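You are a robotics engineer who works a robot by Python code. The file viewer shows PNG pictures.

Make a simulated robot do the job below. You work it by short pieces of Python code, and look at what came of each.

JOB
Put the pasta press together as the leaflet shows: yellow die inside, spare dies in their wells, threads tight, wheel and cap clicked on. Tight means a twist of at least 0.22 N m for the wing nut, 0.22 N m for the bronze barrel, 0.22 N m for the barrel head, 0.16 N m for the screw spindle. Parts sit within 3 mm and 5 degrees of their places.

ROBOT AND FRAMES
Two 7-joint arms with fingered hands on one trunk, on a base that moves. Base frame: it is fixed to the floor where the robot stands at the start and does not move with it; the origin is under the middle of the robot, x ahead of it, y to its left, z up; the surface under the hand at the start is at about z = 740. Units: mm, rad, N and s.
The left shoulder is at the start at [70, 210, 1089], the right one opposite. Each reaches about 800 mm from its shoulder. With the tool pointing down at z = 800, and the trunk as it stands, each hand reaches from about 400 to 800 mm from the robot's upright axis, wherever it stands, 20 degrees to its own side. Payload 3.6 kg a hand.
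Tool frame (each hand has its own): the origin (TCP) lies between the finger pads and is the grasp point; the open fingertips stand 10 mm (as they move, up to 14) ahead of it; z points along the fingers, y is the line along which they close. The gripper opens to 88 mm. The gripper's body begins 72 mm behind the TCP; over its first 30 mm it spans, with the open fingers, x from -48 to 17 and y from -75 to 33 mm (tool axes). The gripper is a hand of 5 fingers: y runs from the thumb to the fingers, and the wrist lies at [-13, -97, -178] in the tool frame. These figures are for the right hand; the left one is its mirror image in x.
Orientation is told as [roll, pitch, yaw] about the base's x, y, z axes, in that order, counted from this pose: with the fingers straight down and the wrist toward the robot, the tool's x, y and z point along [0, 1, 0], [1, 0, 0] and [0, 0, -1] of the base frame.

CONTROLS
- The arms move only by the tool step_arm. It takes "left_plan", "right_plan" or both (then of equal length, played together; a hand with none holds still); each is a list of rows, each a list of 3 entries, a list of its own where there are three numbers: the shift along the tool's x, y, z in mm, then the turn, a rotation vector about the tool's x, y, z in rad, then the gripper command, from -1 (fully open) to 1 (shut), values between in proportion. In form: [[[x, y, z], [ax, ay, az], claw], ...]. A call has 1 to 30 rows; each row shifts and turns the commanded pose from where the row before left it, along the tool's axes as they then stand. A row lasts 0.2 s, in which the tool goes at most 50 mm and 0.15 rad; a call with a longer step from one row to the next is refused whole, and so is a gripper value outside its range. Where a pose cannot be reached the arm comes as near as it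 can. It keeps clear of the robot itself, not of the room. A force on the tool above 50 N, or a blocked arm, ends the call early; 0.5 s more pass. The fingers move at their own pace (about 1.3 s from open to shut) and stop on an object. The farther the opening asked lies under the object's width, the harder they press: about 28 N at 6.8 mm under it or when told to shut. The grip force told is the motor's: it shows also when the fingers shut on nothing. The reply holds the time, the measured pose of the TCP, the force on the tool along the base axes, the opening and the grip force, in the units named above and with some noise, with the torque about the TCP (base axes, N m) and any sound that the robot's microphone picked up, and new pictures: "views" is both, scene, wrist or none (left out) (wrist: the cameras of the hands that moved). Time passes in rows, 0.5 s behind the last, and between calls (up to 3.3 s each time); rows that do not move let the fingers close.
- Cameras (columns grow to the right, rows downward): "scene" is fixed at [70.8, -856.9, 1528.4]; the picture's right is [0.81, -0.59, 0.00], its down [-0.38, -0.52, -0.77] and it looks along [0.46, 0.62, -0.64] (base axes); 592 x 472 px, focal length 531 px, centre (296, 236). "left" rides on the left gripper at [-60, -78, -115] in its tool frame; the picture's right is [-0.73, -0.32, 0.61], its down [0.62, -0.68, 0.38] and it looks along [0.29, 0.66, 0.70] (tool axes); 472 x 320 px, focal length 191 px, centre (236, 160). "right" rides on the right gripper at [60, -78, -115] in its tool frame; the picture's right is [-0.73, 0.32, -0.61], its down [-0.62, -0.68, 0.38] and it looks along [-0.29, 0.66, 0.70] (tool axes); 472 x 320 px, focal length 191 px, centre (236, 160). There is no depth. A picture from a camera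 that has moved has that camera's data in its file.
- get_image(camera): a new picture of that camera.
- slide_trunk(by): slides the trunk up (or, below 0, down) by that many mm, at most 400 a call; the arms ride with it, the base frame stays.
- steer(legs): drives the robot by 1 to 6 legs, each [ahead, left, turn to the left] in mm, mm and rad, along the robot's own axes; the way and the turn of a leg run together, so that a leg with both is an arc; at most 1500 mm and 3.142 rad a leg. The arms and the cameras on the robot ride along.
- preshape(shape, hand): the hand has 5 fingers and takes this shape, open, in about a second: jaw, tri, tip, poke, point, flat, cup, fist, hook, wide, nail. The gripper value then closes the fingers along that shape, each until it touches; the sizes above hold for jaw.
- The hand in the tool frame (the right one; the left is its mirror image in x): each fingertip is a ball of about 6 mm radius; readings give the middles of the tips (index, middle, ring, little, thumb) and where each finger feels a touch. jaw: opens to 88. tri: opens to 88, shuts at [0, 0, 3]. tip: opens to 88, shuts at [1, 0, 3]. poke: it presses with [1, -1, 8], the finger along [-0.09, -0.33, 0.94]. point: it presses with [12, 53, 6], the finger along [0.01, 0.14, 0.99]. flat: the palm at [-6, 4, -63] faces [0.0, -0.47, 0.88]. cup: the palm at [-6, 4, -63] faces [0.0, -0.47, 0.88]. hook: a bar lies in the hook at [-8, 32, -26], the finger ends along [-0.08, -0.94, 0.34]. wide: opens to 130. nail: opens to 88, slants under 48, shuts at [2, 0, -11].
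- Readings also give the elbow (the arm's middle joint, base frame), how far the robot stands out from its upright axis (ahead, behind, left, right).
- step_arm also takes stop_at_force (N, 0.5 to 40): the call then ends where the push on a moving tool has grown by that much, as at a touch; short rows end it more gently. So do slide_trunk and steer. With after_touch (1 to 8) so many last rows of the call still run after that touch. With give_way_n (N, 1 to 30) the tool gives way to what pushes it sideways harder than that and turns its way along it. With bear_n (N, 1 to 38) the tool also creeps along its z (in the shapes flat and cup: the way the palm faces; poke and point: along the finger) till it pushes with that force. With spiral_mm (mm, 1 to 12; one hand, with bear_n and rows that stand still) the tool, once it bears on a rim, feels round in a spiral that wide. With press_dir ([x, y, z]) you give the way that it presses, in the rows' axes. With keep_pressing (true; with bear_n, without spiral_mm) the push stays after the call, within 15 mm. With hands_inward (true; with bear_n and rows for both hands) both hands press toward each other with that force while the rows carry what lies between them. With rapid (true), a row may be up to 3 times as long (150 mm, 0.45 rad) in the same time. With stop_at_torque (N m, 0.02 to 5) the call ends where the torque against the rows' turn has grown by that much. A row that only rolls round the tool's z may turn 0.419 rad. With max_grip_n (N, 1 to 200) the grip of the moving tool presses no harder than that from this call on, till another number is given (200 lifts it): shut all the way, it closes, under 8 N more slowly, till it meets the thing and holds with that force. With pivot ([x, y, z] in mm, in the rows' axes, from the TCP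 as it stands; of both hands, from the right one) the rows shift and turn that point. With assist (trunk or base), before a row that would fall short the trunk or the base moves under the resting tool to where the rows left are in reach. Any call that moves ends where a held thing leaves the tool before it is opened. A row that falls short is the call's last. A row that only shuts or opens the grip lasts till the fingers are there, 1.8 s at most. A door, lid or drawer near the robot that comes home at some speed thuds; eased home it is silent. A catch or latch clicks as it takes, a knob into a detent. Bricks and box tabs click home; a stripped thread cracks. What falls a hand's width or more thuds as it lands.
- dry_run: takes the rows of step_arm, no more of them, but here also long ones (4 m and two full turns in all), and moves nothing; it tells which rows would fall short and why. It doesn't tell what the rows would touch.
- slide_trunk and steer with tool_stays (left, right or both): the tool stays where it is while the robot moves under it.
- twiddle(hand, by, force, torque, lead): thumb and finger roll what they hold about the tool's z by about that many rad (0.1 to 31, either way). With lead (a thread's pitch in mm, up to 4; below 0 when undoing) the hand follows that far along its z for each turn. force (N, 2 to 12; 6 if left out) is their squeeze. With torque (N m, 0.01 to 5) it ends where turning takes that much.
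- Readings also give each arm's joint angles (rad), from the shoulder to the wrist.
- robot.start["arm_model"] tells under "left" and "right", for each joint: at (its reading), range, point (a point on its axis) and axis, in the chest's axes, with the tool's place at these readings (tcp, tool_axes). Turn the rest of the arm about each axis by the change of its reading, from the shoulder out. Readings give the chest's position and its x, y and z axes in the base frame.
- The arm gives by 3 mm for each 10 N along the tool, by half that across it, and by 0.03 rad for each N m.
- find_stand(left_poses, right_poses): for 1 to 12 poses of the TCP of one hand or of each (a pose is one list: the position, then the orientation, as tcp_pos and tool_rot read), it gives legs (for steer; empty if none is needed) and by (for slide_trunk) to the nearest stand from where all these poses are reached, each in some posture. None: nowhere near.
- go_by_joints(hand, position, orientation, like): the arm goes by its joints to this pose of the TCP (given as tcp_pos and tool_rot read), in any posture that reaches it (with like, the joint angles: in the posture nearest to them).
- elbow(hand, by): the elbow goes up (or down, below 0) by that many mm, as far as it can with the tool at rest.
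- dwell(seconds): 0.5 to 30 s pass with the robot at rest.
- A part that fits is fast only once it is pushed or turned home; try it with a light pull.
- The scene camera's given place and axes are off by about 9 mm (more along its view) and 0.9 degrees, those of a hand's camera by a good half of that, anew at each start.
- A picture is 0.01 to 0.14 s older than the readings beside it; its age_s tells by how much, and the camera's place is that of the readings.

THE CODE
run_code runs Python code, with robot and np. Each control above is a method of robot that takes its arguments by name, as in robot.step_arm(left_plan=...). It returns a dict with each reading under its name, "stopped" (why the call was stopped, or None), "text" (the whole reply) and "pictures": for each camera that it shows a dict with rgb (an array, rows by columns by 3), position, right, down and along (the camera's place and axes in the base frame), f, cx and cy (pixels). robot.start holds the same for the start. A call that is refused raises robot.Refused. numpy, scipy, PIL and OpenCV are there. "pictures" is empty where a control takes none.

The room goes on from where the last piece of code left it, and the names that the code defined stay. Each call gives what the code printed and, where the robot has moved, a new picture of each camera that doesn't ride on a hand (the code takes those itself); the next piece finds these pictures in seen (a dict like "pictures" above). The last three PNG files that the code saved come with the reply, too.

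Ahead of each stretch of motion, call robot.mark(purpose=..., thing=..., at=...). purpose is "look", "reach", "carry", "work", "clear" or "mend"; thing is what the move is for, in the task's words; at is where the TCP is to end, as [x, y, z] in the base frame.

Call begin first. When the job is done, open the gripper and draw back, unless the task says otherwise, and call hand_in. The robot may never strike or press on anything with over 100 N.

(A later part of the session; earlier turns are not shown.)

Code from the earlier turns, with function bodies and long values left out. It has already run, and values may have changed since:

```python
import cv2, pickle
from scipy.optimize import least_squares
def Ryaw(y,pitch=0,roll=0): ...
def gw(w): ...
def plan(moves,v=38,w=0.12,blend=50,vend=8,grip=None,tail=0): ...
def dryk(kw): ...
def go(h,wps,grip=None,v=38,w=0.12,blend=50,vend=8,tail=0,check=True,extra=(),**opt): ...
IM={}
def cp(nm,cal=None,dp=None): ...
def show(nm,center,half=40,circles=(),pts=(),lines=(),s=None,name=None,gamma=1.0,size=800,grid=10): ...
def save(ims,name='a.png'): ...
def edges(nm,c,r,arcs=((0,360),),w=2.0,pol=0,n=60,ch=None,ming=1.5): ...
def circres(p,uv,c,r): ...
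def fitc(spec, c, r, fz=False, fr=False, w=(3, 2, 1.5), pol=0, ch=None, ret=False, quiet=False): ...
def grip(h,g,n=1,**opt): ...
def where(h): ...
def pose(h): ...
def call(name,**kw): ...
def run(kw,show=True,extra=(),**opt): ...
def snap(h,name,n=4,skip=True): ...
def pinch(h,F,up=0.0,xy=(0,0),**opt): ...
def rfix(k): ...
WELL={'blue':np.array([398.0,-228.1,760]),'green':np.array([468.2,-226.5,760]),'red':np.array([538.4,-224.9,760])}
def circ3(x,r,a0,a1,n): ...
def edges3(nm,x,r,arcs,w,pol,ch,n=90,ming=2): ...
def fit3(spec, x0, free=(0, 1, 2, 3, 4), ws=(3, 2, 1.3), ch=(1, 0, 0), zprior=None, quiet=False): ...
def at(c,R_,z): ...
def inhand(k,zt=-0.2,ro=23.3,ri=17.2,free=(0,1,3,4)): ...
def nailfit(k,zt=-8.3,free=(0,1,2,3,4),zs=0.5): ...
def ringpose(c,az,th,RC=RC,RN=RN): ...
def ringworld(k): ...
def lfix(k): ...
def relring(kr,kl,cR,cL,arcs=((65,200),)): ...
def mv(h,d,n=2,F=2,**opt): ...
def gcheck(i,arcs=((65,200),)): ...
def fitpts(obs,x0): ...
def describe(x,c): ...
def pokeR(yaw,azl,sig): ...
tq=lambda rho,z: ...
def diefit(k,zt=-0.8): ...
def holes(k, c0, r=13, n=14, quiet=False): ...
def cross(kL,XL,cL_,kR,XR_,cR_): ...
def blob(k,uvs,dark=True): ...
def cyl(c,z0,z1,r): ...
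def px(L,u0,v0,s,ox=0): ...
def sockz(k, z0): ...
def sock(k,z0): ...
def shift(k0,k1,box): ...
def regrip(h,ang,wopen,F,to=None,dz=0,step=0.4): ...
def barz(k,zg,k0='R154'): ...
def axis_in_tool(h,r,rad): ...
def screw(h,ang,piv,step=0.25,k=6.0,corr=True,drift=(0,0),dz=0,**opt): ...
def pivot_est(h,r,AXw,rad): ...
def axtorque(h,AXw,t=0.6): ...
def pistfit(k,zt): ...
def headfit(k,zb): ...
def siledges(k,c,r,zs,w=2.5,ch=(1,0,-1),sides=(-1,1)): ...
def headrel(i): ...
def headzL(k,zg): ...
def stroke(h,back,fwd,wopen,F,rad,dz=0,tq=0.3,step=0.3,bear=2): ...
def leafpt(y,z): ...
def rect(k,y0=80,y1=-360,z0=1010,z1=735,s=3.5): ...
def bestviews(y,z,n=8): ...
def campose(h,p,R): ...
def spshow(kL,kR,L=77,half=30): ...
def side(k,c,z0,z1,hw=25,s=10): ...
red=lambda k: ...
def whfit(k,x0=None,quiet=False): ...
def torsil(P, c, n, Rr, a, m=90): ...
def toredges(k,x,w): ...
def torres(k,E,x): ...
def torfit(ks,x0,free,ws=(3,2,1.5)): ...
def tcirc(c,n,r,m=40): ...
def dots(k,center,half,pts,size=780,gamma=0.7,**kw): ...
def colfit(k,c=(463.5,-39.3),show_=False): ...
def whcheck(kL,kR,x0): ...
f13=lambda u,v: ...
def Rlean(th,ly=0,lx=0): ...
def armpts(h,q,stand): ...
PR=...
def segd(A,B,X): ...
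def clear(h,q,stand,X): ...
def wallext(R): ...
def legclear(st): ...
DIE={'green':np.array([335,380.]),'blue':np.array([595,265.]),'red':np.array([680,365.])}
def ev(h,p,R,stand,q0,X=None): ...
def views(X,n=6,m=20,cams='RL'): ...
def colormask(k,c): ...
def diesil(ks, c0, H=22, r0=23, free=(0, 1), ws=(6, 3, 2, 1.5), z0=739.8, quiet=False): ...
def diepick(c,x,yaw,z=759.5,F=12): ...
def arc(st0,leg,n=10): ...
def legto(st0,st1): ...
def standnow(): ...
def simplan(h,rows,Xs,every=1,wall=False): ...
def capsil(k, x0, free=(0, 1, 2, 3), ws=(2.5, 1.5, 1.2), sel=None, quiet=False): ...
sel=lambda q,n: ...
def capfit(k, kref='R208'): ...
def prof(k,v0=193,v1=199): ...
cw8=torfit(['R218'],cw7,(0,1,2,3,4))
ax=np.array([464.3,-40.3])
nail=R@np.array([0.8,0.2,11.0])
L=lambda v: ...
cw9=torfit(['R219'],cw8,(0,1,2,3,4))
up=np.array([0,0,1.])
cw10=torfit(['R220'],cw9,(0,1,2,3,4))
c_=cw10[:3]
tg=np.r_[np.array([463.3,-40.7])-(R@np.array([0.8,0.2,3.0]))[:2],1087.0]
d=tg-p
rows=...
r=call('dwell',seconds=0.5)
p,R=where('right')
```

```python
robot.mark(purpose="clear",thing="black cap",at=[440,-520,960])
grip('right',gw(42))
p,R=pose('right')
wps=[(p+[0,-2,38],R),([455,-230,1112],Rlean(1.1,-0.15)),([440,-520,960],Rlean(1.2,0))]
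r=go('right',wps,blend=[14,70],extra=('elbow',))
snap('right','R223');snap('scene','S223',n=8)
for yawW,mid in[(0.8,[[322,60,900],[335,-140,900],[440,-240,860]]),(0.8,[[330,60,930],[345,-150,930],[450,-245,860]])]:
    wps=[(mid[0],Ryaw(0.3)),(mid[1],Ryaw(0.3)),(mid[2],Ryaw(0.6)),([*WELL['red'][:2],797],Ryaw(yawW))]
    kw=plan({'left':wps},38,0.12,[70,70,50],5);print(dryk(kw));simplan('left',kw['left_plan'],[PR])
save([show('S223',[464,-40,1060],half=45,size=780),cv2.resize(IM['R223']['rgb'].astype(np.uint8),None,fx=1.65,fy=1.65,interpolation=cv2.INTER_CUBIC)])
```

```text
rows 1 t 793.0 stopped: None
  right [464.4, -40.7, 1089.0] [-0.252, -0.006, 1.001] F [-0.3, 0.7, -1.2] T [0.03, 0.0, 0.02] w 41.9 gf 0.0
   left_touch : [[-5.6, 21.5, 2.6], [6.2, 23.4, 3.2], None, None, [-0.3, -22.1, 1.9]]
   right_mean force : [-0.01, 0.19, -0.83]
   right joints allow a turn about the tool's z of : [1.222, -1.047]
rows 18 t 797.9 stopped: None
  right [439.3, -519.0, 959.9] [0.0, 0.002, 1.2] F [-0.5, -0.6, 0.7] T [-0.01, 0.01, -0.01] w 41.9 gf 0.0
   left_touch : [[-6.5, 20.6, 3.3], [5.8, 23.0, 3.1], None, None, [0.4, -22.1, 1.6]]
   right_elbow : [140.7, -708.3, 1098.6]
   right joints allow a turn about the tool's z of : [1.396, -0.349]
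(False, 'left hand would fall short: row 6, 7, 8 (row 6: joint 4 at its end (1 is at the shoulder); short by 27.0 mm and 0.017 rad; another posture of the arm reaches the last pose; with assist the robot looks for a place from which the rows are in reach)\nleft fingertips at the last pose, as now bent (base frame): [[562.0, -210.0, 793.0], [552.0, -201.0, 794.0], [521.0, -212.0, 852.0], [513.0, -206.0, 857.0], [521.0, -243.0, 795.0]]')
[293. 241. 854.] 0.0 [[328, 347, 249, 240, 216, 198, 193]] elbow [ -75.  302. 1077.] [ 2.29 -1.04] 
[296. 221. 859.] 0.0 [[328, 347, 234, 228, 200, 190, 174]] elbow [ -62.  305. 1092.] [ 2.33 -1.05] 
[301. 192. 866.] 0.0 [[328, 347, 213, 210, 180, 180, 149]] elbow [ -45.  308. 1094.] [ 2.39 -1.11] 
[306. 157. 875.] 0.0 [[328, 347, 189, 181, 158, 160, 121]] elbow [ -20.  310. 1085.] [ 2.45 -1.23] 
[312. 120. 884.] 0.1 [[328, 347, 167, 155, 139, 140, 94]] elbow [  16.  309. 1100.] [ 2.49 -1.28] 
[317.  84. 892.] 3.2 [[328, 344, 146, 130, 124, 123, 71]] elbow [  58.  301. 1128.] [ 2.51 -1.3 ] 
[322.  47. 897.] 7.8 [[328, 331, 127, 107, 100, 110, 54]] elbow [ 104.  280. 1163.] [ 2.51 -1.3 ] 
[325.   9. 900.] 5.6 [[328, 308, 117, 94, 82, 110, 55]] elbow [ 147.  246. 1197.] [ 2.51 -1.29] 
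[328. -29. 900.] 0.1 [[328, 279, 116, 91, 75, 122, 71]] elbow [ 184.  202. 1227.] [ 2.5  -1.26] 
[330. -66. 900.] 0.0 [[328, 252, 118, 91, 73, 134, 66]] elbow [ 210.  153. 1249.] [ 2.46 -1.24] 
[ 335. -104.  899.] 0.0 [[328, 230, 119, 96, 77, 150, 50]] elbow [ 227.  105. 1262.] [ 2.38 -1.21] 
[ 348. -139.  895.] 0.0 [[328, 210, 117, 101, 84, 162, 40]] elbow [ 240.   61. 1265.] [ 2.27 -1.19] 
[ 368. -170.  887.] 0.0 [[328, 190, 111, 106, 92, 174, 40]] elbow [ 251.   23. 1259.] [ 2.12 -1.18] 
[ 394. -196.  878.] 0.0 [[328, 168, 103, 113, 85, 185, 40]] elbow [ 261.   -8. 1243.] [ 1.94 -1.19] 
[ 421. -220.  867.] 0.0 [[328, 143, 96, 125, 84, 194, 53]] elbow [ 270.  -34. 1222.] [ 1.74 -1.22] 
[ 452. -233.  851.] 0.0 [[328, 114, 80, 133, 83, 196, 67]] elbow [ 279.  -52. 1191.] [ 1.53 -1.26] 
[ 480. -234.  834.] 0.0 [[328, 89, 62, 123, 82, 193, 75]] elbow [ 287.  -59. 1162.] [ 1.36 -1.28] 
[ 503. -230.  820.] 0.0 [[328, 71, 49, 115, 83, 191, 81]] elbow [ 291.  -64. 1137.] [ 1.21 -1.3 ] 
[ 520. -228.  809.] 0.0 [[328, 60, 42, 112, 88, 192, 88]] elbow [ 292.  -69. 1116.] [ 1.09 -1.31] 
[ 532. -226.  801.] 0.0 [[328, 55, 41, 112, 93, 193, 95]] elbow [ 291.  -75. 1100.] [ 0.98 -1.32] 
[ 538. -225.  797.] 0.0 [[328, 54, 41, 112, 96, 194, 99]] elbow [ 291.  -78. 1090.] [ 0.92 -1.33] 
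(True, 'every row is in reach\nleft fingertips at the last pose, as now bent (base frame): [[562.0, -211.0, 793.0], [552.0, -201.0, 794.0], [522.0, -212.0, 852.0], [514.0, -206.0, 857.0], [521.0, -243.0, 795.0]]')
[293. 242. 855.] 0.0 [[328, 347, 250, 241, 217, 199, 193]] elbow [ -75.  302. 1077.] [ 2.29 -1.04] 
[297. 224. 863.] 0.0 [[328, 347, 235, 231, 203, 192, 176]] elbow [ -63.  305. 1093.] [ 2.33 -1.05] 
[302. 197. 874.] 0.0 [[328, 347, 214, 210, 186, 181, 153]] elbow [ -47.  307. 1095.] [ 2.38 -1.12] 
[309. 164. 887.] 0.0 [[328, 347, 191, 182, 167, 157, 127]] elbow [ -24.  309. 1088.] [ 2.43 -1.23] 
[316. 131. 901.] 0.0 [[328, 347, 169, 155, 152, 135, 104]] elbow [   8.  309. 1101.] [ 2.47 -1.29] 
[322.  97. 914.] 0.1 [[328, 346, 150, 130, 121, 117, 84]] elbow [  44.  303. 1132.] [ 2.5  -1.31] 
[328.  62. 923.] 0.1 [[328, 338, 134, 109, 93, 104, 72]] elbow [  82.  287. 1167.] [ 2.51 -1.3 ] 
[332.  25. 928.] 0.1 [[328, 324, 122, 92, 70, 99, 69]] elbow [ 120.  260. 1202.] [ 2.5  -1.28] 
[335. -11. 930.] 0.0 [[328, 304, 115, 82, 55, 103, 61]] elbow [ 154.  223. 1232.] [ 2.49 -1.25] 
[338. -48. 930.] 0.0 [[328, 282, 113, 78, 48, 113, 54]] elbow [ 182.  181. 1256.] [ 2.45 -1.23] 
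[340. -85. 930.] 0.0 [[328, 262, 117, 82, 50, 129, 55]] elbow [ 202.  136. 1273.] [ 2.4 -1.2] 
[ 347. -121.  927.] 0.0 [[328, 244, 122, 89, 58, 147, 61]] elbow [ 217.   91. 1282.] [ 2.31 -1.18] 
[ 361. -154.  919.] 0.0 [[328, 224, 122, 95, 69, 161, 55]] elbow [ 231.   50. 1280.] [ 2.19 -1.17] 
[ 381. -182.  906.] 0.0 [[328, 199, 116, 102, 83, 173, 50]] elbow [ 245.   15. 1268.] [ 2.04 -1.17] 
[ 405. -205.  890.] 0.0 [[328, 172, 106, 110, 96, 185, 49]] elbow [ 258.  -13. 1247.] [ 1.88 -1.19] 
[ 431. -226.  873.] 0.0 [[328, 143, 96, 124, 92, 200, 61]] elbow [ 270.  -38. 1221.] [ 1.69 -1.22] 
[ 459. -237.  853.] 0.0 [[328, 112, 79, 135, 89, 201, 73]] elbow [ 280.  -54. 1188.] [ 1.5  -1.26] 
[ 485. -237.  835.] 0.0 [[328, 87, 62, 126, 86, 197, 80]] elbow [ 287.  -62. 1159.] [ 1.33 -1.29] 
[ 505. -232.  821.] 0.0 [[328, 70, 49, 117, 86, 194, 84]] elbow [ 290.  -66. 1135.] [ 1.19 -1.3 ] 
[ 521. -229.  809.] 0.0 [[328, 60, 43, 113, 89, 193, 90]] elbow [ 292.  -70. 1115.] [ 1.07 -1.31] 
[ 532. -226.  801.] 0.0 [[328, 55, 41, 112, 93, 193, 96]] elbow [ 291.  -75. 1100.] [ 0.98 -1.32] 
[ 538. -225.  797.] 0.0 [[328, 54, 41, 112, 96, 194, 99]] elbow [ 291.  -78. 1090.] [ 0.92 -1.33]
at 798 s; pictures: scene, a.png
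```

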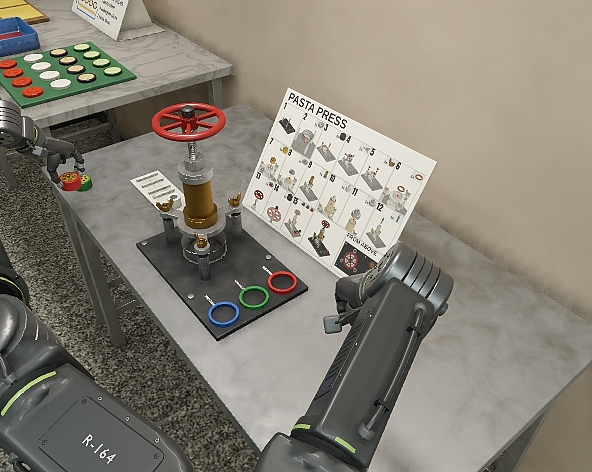

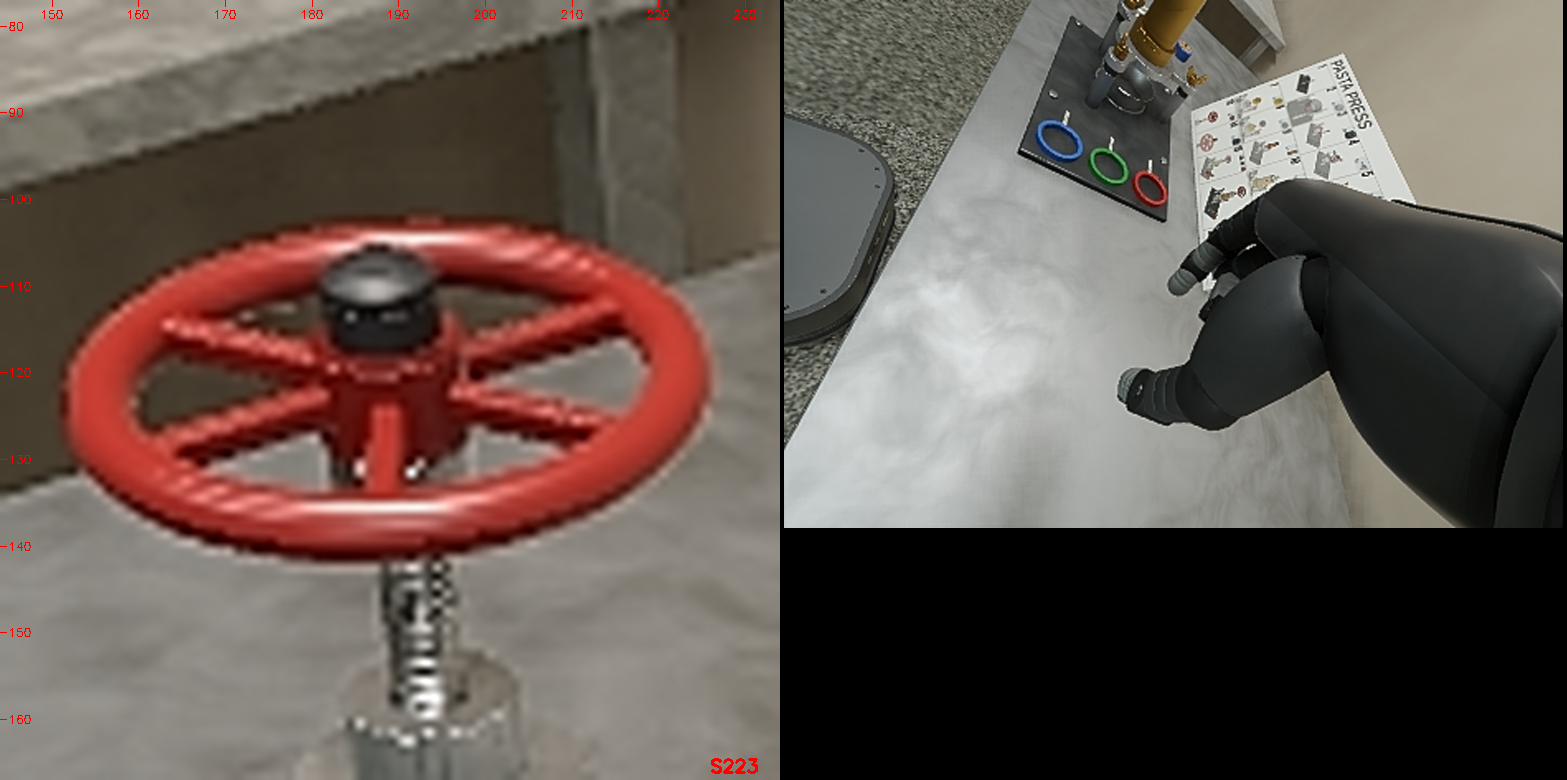

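```python
def frontpath(y1=0.6,y2=0.6,x1=330,x2=338,z=915):return [([x1,70,z],Ryaw(y1)),([x2,-160,z],Ryaw(y2))]
for args in[(0.6,0.6,330,338,915),(0.5,0.5,332,338,915),(0.7,0.7,326,334,900)]:
    wps=frontpath(*args)+[([450,-245,855],Ryaw(0.75)),([*WELL['red'][:2],797],Ryaw(0.85))]
    kw=plan({'left':wps},38,0.12,[70,60,50],5);print(args,dryk(kw)[1][:200]);simplan('left',kw['left_plan'],[PR],every=2)
```

```text
(0.6, 0.6, 330, 338, 915) every row is in reach
left fingertips at the last pose, as now bent (base frame): [[562.0, -209.0, 793.0], [551.0, -200.0, 794.0], [521.0, -213.0, 852.0], [513.0, -207.0, 857.0], [522.0, -244.0, 795.0
[293. 242. 854.] 0.1 [[328, 347, 248, 240, 216, 197, 193]] elbow [ -74.  302. 1078.] [ 2.29 -1.05] 
[303. 197. 870.] 0.0 [[328, 347, 206, 205, 183, 173, 152]] elbow [ -38.  308. 1093.] [ 2.39 -1.19] 
[317. 129. 894.] 0.1 [[328, 346, 152, 144, 146, 117, 99]] elbow [  38.  304. 1127.] [ 2.47 -1.38] 
[328.  59. 911.] 0.1 [[328, 322, 115, 97, 95, 82, 63]] elbow [ 124.  253. 1213.] [ 2.49 -1.35] 
[333. -15. 915.] 0.0 [[328, 281, 105, 79, 65, 89, 69]] elbow [ 184.  168. 1267.] [ 2.44 -1.28] 
[336. -88. 915.] 0.0 [[328, 249, 120, 90, 66, 125, 63]] elbow [ 213.   78. 1292.] [ 2.33 -1.22] 
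[ 351. -159.  908.] 0.0 [[328, 226, 135, 113, 87, 168, 55]] elbow [ 228.    1. 1291.] [ 2.13 -1.18] 
[ 400. -207.  882.] 0.0 [[328, 173, 116, 125, 94, 192, 49]] elbow [ 255.  -43. 1248.] [ 1.81 -1.23] 
[ 457. -237.  850.] 0.0 [[328, 113, 85, 139, 88, 202, 72]] elbow [ 277.  -70. 1186.] [ 1.43 -1.3 ] 
[ 505. -233.  819.] 0.0 [[328, 72, 54, 121, 86, 197, 84]] elbow [ 288.  -76. 1133.] [ 1.14 -1.33] 
[ 532. -226.  801.] 0.1 [[328, 58, 45, 115, 94, 197, 95]] elbow [ 289.  -82. 1097.] [ 0.93 -1.35] 
[ 538. -225.  797.] 0.0 [[328, 57, 45, 115, 97, 197, 99]] elbow [ 289.  -85. 1088.] [ 0.87 -1.35] 
(0.5, 0.5, 332, 338, 915) every row is in reach
left fingertips at the last pose, as now bent (base frame): [[561.0, -210.0, 793.0], [551.0, -200.0, 794.0], [521.0, -213.0, 852.0], [513.0, -207.0, 857.0], [522.0, -244.0, 795.0
[293. 242. 854.] 0.0 [[328, 347, 248, 240, 216, 198, 193]] elbow [ -74.  302. 1078.] [ 2.29 -1.05] 
[304. 197. 870.] 0.0 [[328, 347, 208, 206, 183, 176, 151]] elbow [ -40.  308. 1093.] [ 2.38 -1.16] 
[319. 129. 894.] 0.0 [[328, 347, 156, 147, 146, 122, 99]] elbow [  29.  307. 1117.] [ 2.47 -1.35] 
[330.  59. 911.] 0.1 [[328, 327, 119, 99, 94, 89, 62]] elbow [ 113.  265. 1196.] [ 2.49 -1.33] 
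[334. -14. 915.] 0.0 [[328, 285, 107, 80, 64, 95, 68]] elbow [ 179.  185. 1255.] [ 2.46 -1.28] 
[336. -88. 915.] 0.0 [[328, 249, 120, 89, 64, 129, 62]] elbow [ 213.   94. 1286.] [ 2.36 -1.22] 
[ 351. -159.  908.] 0.0 [[328, 223, 133, 111, 86, 170, 55]] elbow [ 230.   13. 1287.] [ 2.16 -1.18] 
[ 400. -207.  882.] 0.0 [[328, 172, 115, 123, 94, 192, 49]] elbow [ 256.  -37. 1247.] [ 1.82 -1.22] 
[ 457. -237.  850.] 0.0 [[328, 113, 85, 139, 88, 202, 72]] elbow [ 278.  -69. 1186.] [ 1.43 -1.3 ] 
[ 505. -233.  819.] 0.0 [[328, 72, 54, 121, 86, 197, 84]] elbow [ 288.  -76. 1133.] [ 1.14 -1.33] 
[ 532. -226.  801.] 0.1 [[328, 58, 45, 115, 94, 197, 95]] elbow [ 289.  -82. 1097.] [ 0.93 -1.35] 
[ 538. -225.  797.] 0.0 [[328, 57, 45, 115, 97, 197, 99]] elbow [ 289.  -85. 1088.] [ 0.87 -1.35] 
(0.7, 0.7, 326, 334, 900) every row is in reach
left fingertips at the last pose, as now bent (base frame): [[561.0, -210.0, 793.0], [551.0, -200.0, 794.0], [521.0, -213.0, 852.0], [513.0, -207.0, 857.0], [522.0, -244.0, 795.0
[293. 242. 854.] 0.1 [[328, 347, 247, 239, 216, 196, 193]] elbow [ -73.  302. 1078.] [ 2.29 -1.06] 
[302. 196. 866.] 0.0 [[328, 347, 204, 204, 181, 171, 151]] elbow [ -35.  309. 1091.] [ 2.39 -1.21] 
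[315. 127. 884.] 0.0 [[328, 345, 148, 143, 140, 116, 97]] elbow [  50.  301. 1135.] [ 2.48 -1.4 ] 
[325.  56. 897.] 0.1 [[328, 312, 110, 98, 101, 83, 57]] elbow [ 142.  237. 1222.] [ 2.48 -1.36] 
[329. -16. 900.] 0.0 [[328, 266, 103, 82, 77, 91, 66]] elbow [ 199.  148. 1268.] [ 2.43 -1.29] 
[332. -89. 900.] 0.0 [[328, 236, 119, 95, 79, 128, 56]] elbow [ 223.   60. 1288.] [ 2.31 -1.23] 
[ 348. -159.  894.] 0.0 [[328, 216, 134, 119, 98, 171, 49]] elbow [ 233.  -14. 1284.] [ 2.1  -1.19] 
[ 399. -207.  875.] 0.0 [[328, 168, 115, 129, 90, 194, 47]] elbow [ 257.  -48. 1243.] [ 1.79 -1.24] 
[ 458. -237.  848.] 0.0 [[328, 112, 85, 139, 87, 202, 72]] elbow [ 278.  -70. 1184.] [ 1.42 -1.3 ] 
[ 505. -232.  819.] 0.0 [[328, 72, 54, 121, 86, 197, 84]] elbow [ 288.  -76. 1132.] [ 1.14 -1.33] 
[ 532. -226.  801.] 0.1 [[328, 58, 45, 115, 94, 197, 95]] elbow [ 289.  -82. 1097.] [ 0.93 -1.35] 
[ 538. -225.  797.] 0.0 [[328, 57, 45, 115, 97, 197, 99]] elbow [ 289.  -85. 1088.] [ 0.87 -1.35]
at 798 s; pictures: scene
```

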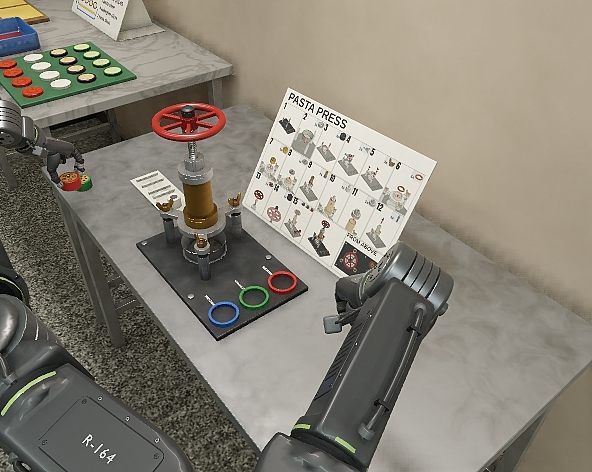

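```python
robot.mark(purpose="carry",thing="red spare die",at=[538.4,-224.9,773])
FP=frontpath(0.5,0.5,332,338,915)
r=go('left',FP+[([482,-236,833],Ryaw(0.8))],v=36,blend=[70,60],vend=8,extra=('elbow','joint angles','fingertips'))
qL=np.array(r['left_joint angles']);print(clear('left',qL,standnow(),PR))
snap('left','L224');snap('scene','S224');where('left')
kw=plan({'left':[([*WELL['red'][:2],792],Ryaw(0.85))]},20,0.12,50,5);simplan('left',kw['left_plan'],[PR])
save([cv2.resize(IM['L224']['rgb'].astype(np.uint8),None,fx=2,fy=2,interpolation=cv2.INTER_CUBIC)])
```

```text
rows 20 t 803.2 stopped: None
  left [482.3, -236.4, 833.2] [-0.002, 0.003, 0.799] F [-0.1, 0.4, -0.9] T [-0.01, 0.04, 0.01] w 37.4 gf 12.6
   left_fingertips : [[-8.0, 24.4, 2.5], [8.0, 25.5, 3.1], [20.9, -2.9, -55.2], [30.8, -4.3, -60.2], [0.7, -26.5, 2.5]]
   left_touch : [[-7.2, 22.5, 3.2], [6.0, 22.5, 2.7], None, None, [-0.7, -22.3, 1.4]]
   left_joint angles : [1.808, -0.25, -2.122, 1.307, 1.424, -1.419, 2.229]
   left_elbow : [289.3, -57.5, 1142.4]
   left joints allow a turn about the tool's z of : [1.571, -0.175]
[327, 73, 56, 130, 85, 199, 77]
  > left [ 482.3  -236.22  833.02] [ -1.36   2.51 798.73]
[ 492. -234.  826.] 0.0 [[327, 82, 61, 124, 84, 197, 79]] elbow [ 287.  -75. 1147.] [ 1.23 -1.32] 
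[ 507. -231.  815.] 0.0 [[327, 70, 52, 118, 85, 196, 83]] elbow [ 290.  -76. 1129.] [ 1.14 -1.33] 
[ 521. -228.  804.] 0.0 [[327, 60, 46, 115, 89, 195, 89]] elbow [ 291.  -79. 1110.] [ 1.03 -1.34] 
[ 532. -226.  797.] 0.0 [[327, 56, 44, 113, 93, 195, 95]] elbow [ 291.  -82. 1095.] [ 0.94 -1.34] 
[ 538. -225.  792.] 0.1 [[327, 55, 44, 113, 96, 196, 98]] elbow [ 290.  -85. 1085.] [ 0.89 -1.35]
at 803 s; pictures: scene, a.png
```

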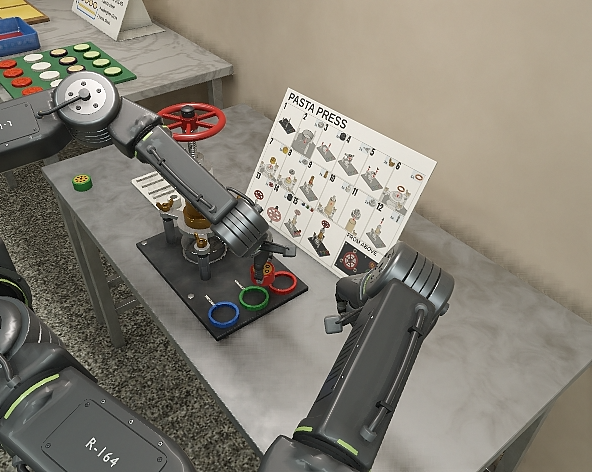

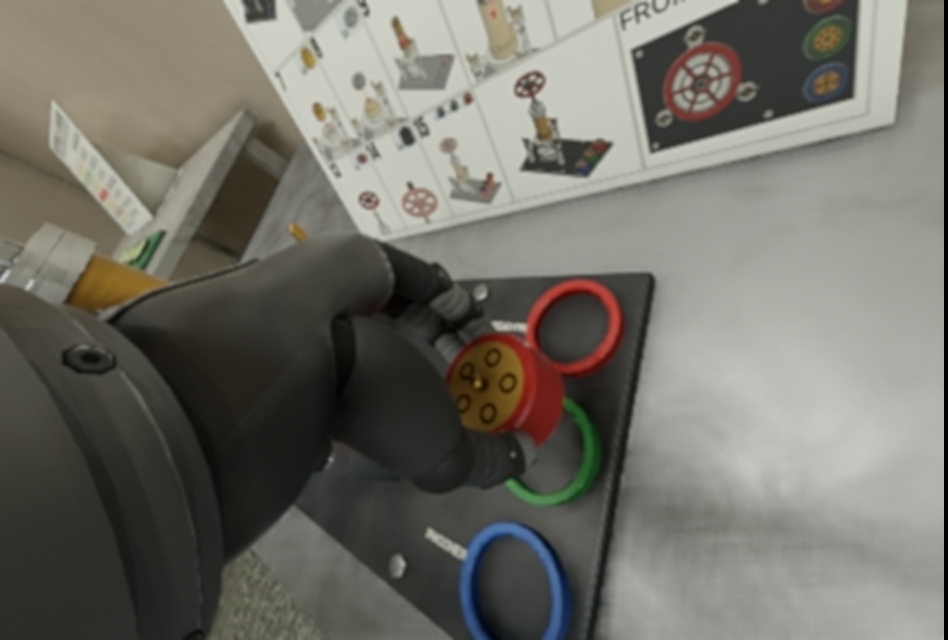

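```python
def wellfit(k,c,arcs_in,arcs_out,ch):
    # top face of a well's ring: inner and outer edge
    x=np.array([*WELL[c][:2],761.]);P=cp(k)
    for w in(3,2,1.3):
        Ei=edges(k,x,24,arcs_in,w,1,ch=ch,n=90);Eo=edges(k,x,29,arcs_out,w,-1,ch=ch,n=90)
        s=least_squares(lambda y:np.r_[circres(P,Ei,np.r_[y[:2],761],y[2]),circres(P,Eo,np.r_[y[:2],761],y[3]),0.5*(y[2]-24),0.5*(y[3]-29)],[*x[:2],24,29],loss='cauchy',f_scale=0.3);x[:2]=s.x[:2]
    print(k,c,s.x,len(Ei),len(Eo),np.median(abs(s.fun)).round(2));return x
def wf(k,c,ch):
    d=cp(k)['position'][:2]-WELL[c][:2];az=np.degrees(np.arctan2(d[1],d[0]))
    return wellfit(k,c,((az-75,az+75),),((az+105,az+255),),ch)
CH={'red':(1,-.5,-.5),'green':(-.5,1,-.5),'blue':(-.5,-.5,1)}
wr=wf('L224','red',CH['red']);wb=wf('L224','blue',CH['blue'])
def dieinhand(k,c,zt=-1.4):
    p,R=IM[k]['tcp'];an=np.degrees(np.arctan2(R[1,1],R[0,1]));c0=p+R@np.array([0,0,zt])
    x=fitc({k:((an-160,an-15),(an+20,an+75))},c0,18.2,fz=True,w=(2.5,1.5,1.2),pol=-1,ch=(0.5,0.5,-1) if c!='red' else (0,1,-1),quiet=True);t=R.T@(x[:3]-p);print(k,'brass face centre in tool',t,'r',x[3].round(2));return t
for k in('L202','L203','L211','L224'):t=dieinhand(k,'red')
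p,R=IM['L224']['tcp'];dc=p+R@t
save([show('L224',(270,190),half=60,circles=[(wr,24),(wr,29),([*wr[:2],752],24),(dc,18.2),(dc-[0,0,22],23)],size=900,gamma=0.7)])
```

```text
L224 red [ 537.6  -223.93   23.4    29.59] 35 34 0.13
L224 blue [ 398.38 -227.64   23.36   29.55] 31 26 0.11
L202 brass face centre in tool [ 0.75  1.24 -1.4 ] r 18.6
L203 brass face centre in tool [ 0.54  0.83 -1.4 ] r 18.49
L211 brass face centre in tool [ 0.34  0.88 -1.4 ] r 18.23
L224 brass face centre in tool [ 0.    1.22 -1.4 ] r 18.28
at 803 s; pictures: a.png
```

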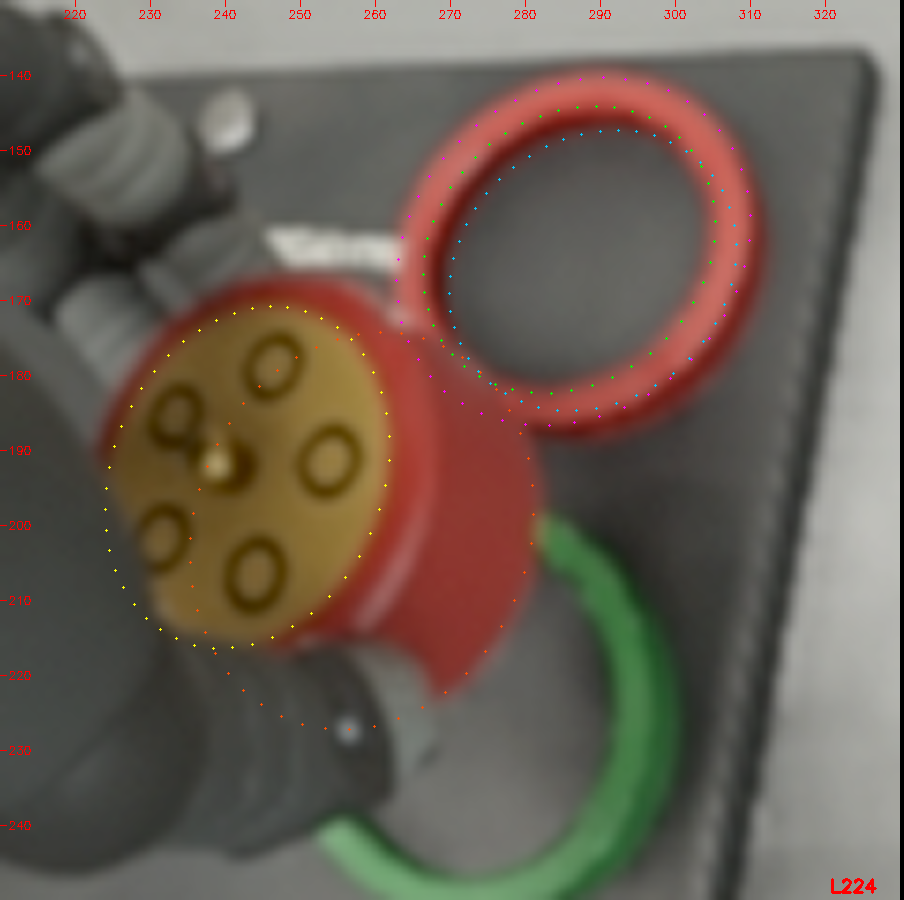

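```python
R1=Ryaw(0.82);tg=np.r_[537.9,-224.3,787]-R1@np.array([-0.2,0.4,0])
r=go('left',[(tg+[-6,-1,12],R1),(tg,R1)],v=22,blend=[10],vend=4,extra=('elbow','joint angles'))
qL=np.array(r['left_joint angles']);print(clear('left',qL,standnow(),PR))
snap('left','L225');snap('right','R225');snap('scene','S225',n=8);p,R=where('left')
def dieshow(i,c,zb=20.6,t=(-0.2,0.4)):
    p,R=IM[f'L{i}']['tcp'];b=p+R@np.array([*t,zb]);w_=np.r_[WELL[c][:2],761]
    cs=[(w_,29),(b,23),(w_,24),(b+[0,0,22.5],23)]
    save([show(f'L{i}',b,half=45,circles=cs,size=620,gamma=0.7),show(f'R{i}',b,half=22,circles=cs,size=480,gamma=0.7),show(f'S{i}',b,half=22,circles=cs,size=480,gamma=0.7)]);print('die bottom',b)
dieshow(225,'red')
```

```text
rows 6 t 804.9 stopped: None
  left [539.3, -224.8, 787.0] [-0.001, -0.003, 0.817] F [-0.3, 0.2, -0.6] T [0.01, -0.04, 0.0] w 37.4 gf 12.4
   left_touch : [[-7.1, 21.7, 3.1], [6.4, 21.7, 2.7], None, None, [-0.4, -22.3, 1.8]]
   left_joint angles : [1.562, -0.288, -2.072, 0.937, 1.243, -1.403, 2.025]
   left_elbow : [296.5, -67.5, 1071.0]
   left joints allow a turn about the tool's z of : [1.396, -0.175]
[326, 46, 36, 109, 93, 192, 96]
  > left [ 538.33 -224.47  786.77] [ -0.8   -1.02 817.85]
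die bottom [ 538.77 -224.32  766.18]
at 805 s; pictures: scene, a.png
```

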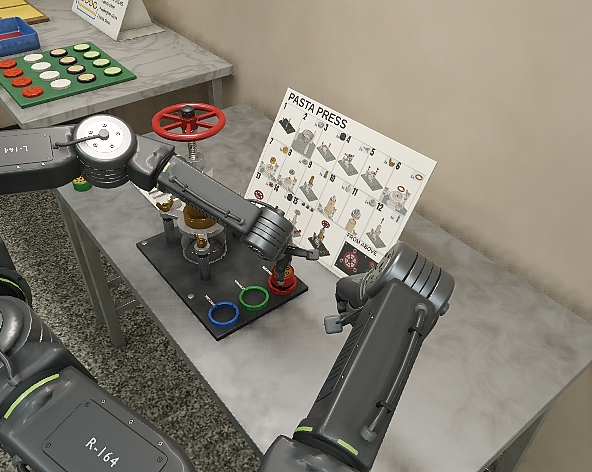

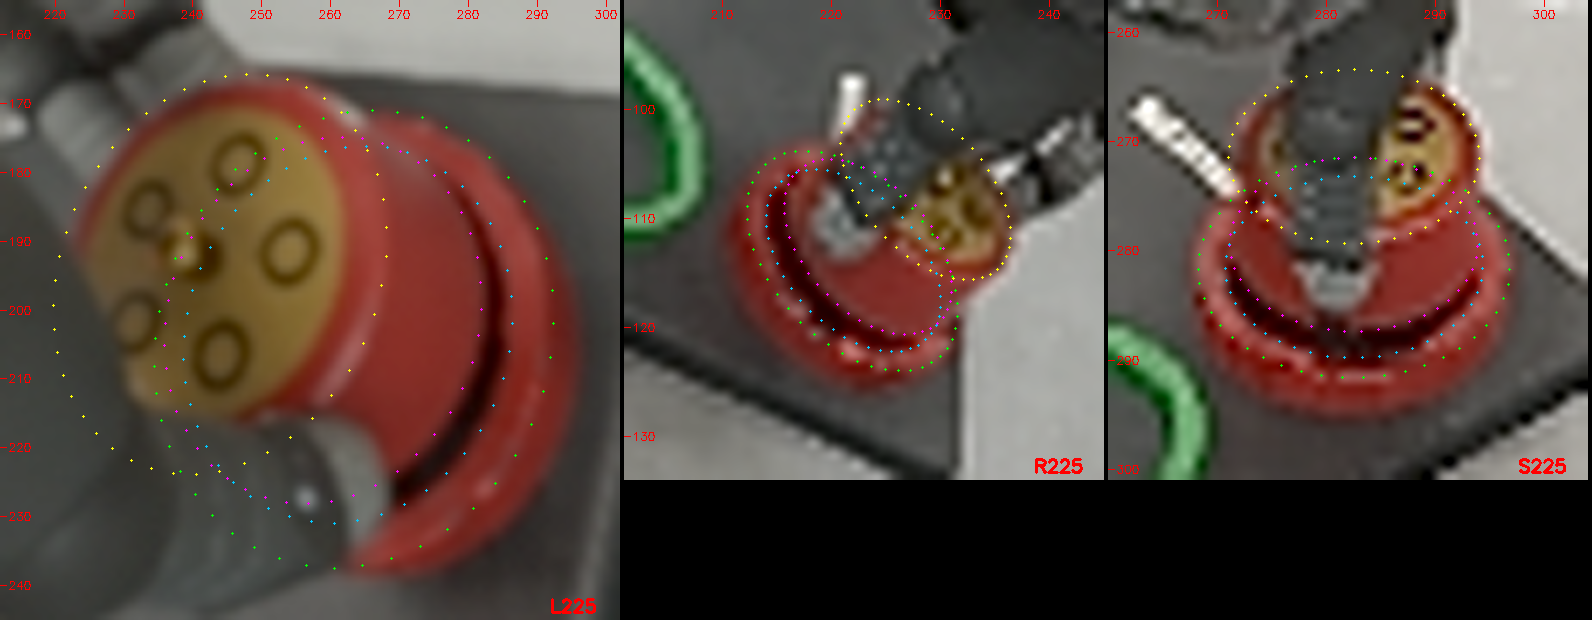

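```python
r=mv('left',[[-0.5,0.3,-2.5]]+[[0,0,-2]]*8,F=2.5,extra=('elbow','joint angles'))
qL=np.array(r['left_joint angles']);print(clear('left',qL,standnow(),PR))
snap('left','L226');snap('right','R226');snap('scene','S226',n=8);p,R=where('left')
dieshow(226,'red')
```

```text
rows 9 t 806.5 stopped: stopped in row 5 (left hand): the force on the tool changed by as much as was asked; the commanded pose now lies on the row's line, as far along as the tool got
  left [537.8, -223.1, 781.0] [-0.001, -0.002, 0.824] F [-2.2, -1.3, -1.0] T [-0.03, -0.01, 0.0] w 37.4 gf 12.4
   left_touch : [[-7.0, 21.7, 2.9], [6.0, 22.2, 3.3], None, None, [-0.3, -22.1, 2.4]]
   left_joint angles : [1.546, -0.286, -2.073, 0.932, 1.232, -1.401, 2.035]
   left_elbow : [291.1, -67.7, 1064.9]
   left joints allow a turn about the tool's z of : [1.396, -0.175]
[326, 45, 37, 105, 91, 189, 95]
  > left [ 537.42 -223.05  780.82] [ -1.06  -2.13 824.49]
die bottom [ 537.88 -222.87  760.22]
at 806 s; pictures: scene, a.png
```

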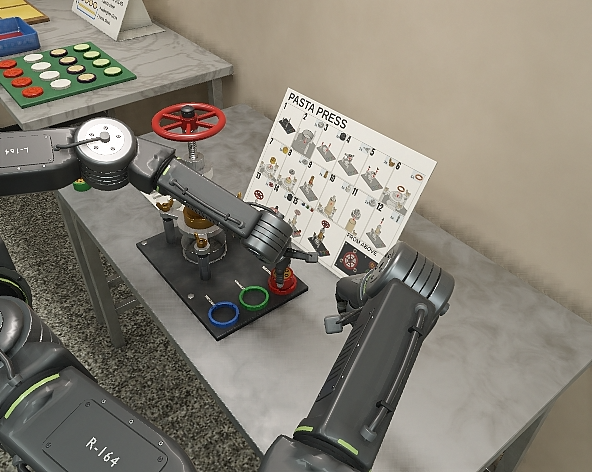

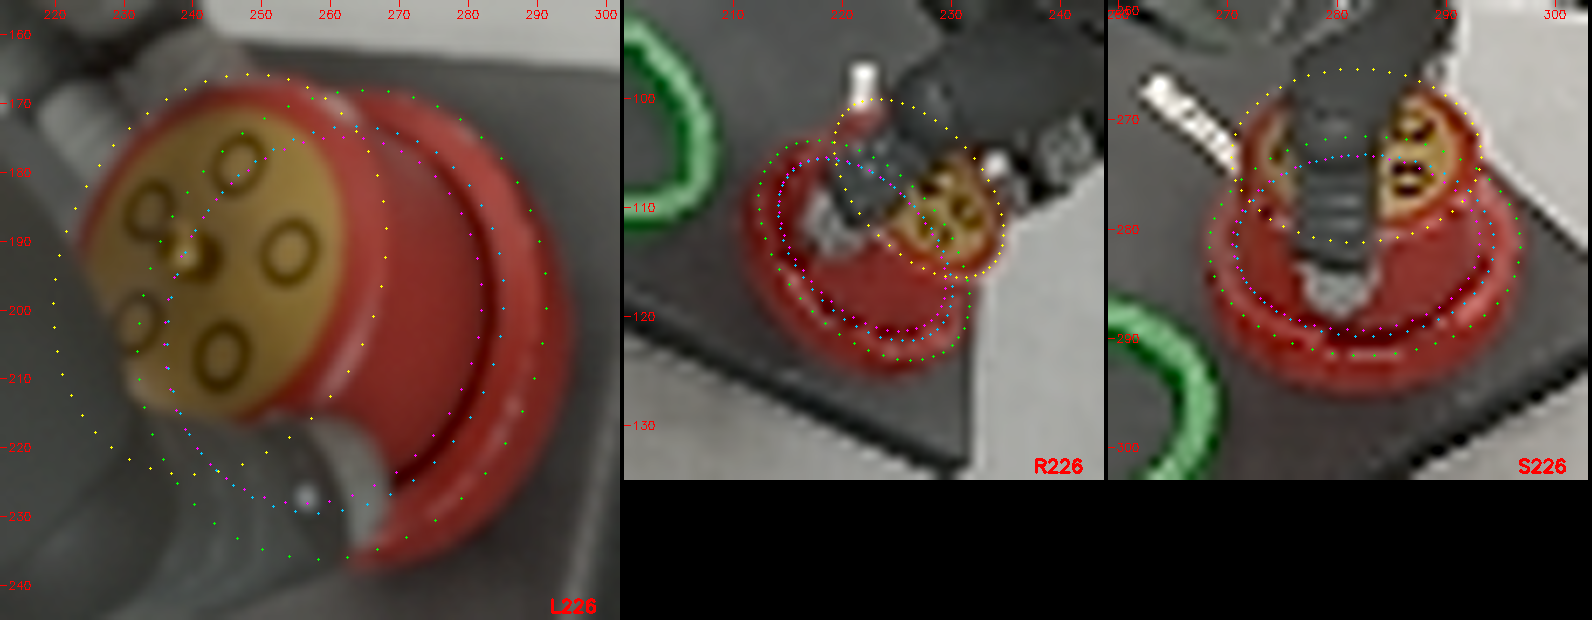

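```python
r=mv('left',[[-0.5,-1.3,0]]+[[0,0,-1.8]]*7,F=3.5,extra=('elbow','joint angles'))
snap('left','L227');snap('right','R227');snap('scene','S227',n=8);p,R=where('left')
dieshow(227,'red')
```

```text
rows 8 t 808.7 stopped: stopped in row 8 (left hand): the force on the tool changed by as much as was asked; the commanded pose now lies on the row's line, as far along as the tool got
  left [538.2, -224.8, 772.6] [-0.001, -0.004, 0.824] F [-0.5, 0.3, 0.9] T [0.04, -0.03, 0.02] w 37.4 gf 11.9
   left_touch : [[-7.5, 21.8, 3.8], [5.8, 22.0, 2.7], None, None, [-0.1, -21.9, 2.4]]
   left_joint angles : [1.496, -0.291, -2.042, 0.894, 1.175, -1.412, 2.019]
   left_elbow : [292.7, -67.3, 1058.4]
   left joints allow a turn about the tool's z of : [1.396, -0.175]
  > left [ 537.94 -224.49  772.85] [ -1.11  -3.28 824.31]
die bottom [ 538.42 -224.29  752.25]
at 809 s; pictures: scene, a.png
```

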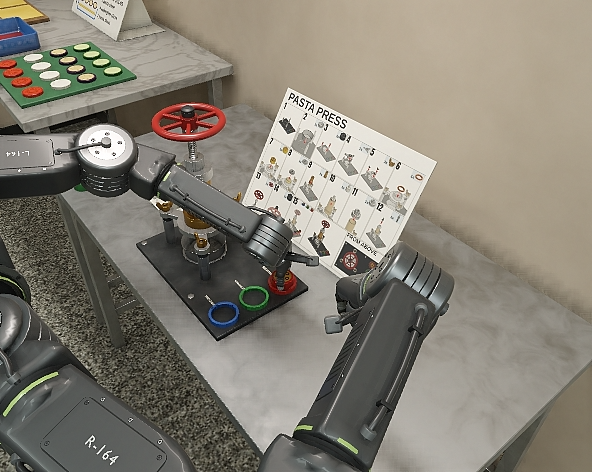

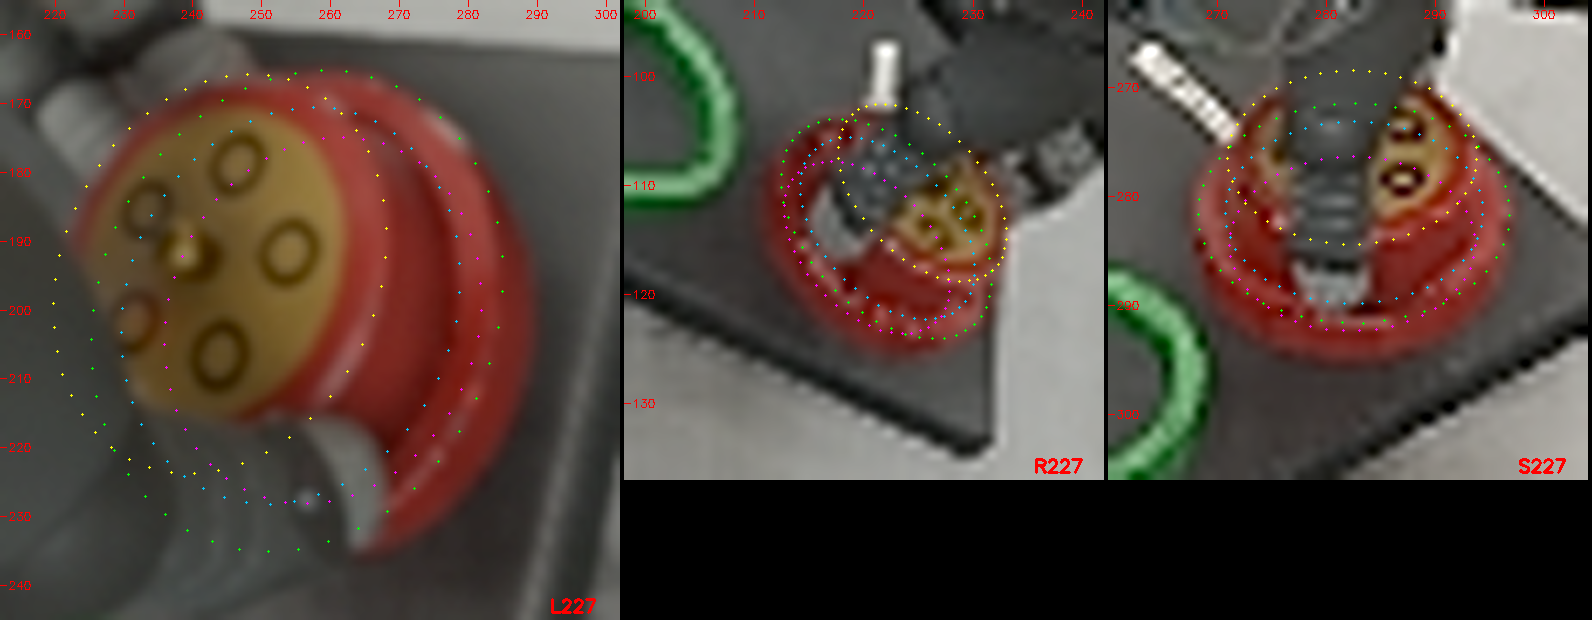

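```python
robot.mark(purpose="clear",thing="red spare die",at=[530,-226,812])
grip('left',gw(62))
p,R=pose('left')
wps=[(p+[-2,0,38],R),([450,-245,858],Ryaw(0.75))]+FP[::-1]+[([338,300,860],Ryaw(0.65)),([*DIE['green'],805],Ryaw(0.7))]
kw=plan({'left':wps},38,0.12,[14,50,60,70,40],6);print(dryk(kw)[1][:300]);simplan('left',kw['left_plan'],[PR],every=2)
```

```text
rows 1 t 810.1 stopped: None
  left [537.9, -224.5, 772.6] [-0.001, -0.002, 0.824] F [0.0, 0.5, -0.6] T [0.02, -0.02, -0.02] w 62.2 gf 0.0
   left_mean force : [0.19, -0.08, 0.43]
   left joints allow a turn about the tool's z of : [1.396, -0.175]
every row is in reach
left fingertips at the last pose, as now bent (base frame): [[375.0, 392.0, 802.0], [365.0, 404.0, 802.0], [325.0, 387.0, 855.0], [318.0, 392.0, 860.0], [313.0, 350.0, 804.0]]
[ 537. -224.  785.] 0.0 [[328, 53, 44, 108, 94, 191, 97]] elbow [ 290.  -82. 1080.] [ 0.89 -1.34] 
[ 513. -230.  823.] 0.0 [[328, 71, 51, 122, 90, 199, 88]] elbow [ 289.  -75. 1132.] [ 1.11 -1.33] 
[ 450. -235.  858.] 0.0 [[328, 123, 91, 139, 90, 204, 70]] elbow [ 275.  -66. 1198.] [ 1.49 -1.29] 
[ 392. -201.  887.] 0.0 [[328, 182, 119, 121, 98, 188, 48]] elbow [ 253.  -32. 1256.] [ 1.88 -1.21] 
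[ 347. -149.  910.] 0.0 [[328, 228, 133, 109, 82, 165, 55]] elbow [ 229.   23. 1291.] [ 2.2  -1.18] 
[336. -77. 915.] 0.0 [[328, 253, 117, 86, 62, 123, 66]] elbow [ 211.  108. 1283.] [ 2.38 -1.23] 
[334.  -3. 915.] 0.0 [[328, 292, 107, 80, 66, 91, 65]] elbow [ 170.  200. 1247.] [ 2.47 -1.29] 
[333.  71. 911.] 0.0 [[328, 331, 119, 101, 99, 86, 64]] elbow [ 103.  272. 1188.] [ 2.47 -1.34] 
[334. 144. 897.] 0.0 [[328, 346, 146, 139, 146, 108, 99]] elbow [  36.  304. 1124.] [ 2.39 -1.34] 
[336. 216. 880.] 0.0 [[328, 347, 185, 188, 183, 149, 151]] elbow [  -8.  308. 1091.] [ 2.25 -1.25] 
[338. 287. 861.] 0.0 [[328, 347, 234, 237, 233, 187, 214]] elbow [ -28.  308. 1088.] [ 2.06 -1.09] 
[340. 338. 832.] 0.0 [[328, 347, 272, 262, 268, 208, 262]] elbow [ -25.  308. 1086.] [ 1.88 -0.94] 
[342. 367. 810.] 0.0 [[328, 347, 282, 278, 286, 224, 291]] elbow [ -18.  308. 1082.] [ 1.76 -0.85] 
[342. 374. 805.] 0.0 [[328, 347, 285, 282, 290, 228, 299]] elbow [ -16.  308. 1081.] [ 1.73 -0.83]
at 810 s; pictures: scene
```

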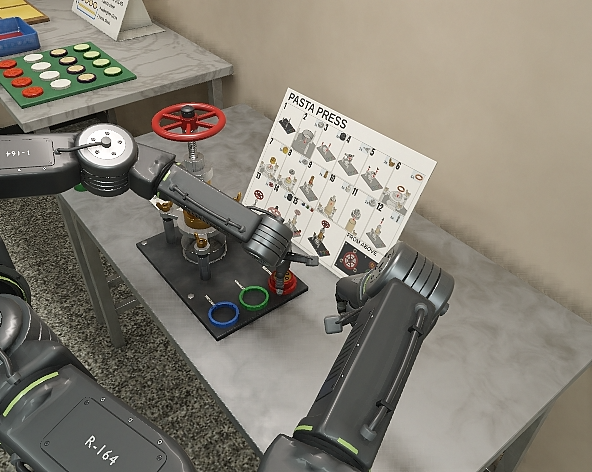

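```python
robot.mark(purpose="reach",thing="green spare die",at=[*map(float,DIE['green']),760])
r=go('left',wps,v=38,blend=[14,50,60,70,40],vend=6,extra=('elbow',))
snap('left','L228');snap('right','R228');snap('scene','S228',n=8);p,R=where('left')
x=diesil(['L228'],DIE['green'],ws=(3,2,1.5))
w_=WELL['red'][:2]
save([show('L228',[*x[:2],752],half=50,circles=cyl(x,739.8,761.8,23),size=620),show('R228',[*w_,765],half=22,circles=[([*w_,774.3],23)],size=480,gamma=0.8),show('S228',[*w_,765],half=22,circles=[([*w_,774.3],23)],size=480,gamma=0.8)])
```

```text
rows 26 t 816.3 stopped: None
  left [342.8, 374.3, 805.2] [0.0, 0.004, 0.696] F [0.4, -0.2, -0.3] T [-0.01, 0.0, -0.01] w 62.2 gf 0.0
   left_elbow : [-16.4, 312.3, 1082.5]
   left joints allow a turn about the tool's z of : [0.524, -1.396]
  > left [342.29 374.41 805.78] [ -0.85   2.77 697.11]
['L228'] [341.57 373.64  22.    23.   739.8 ] 74 0.3
at 816 s; pictures: scene, a.png
```

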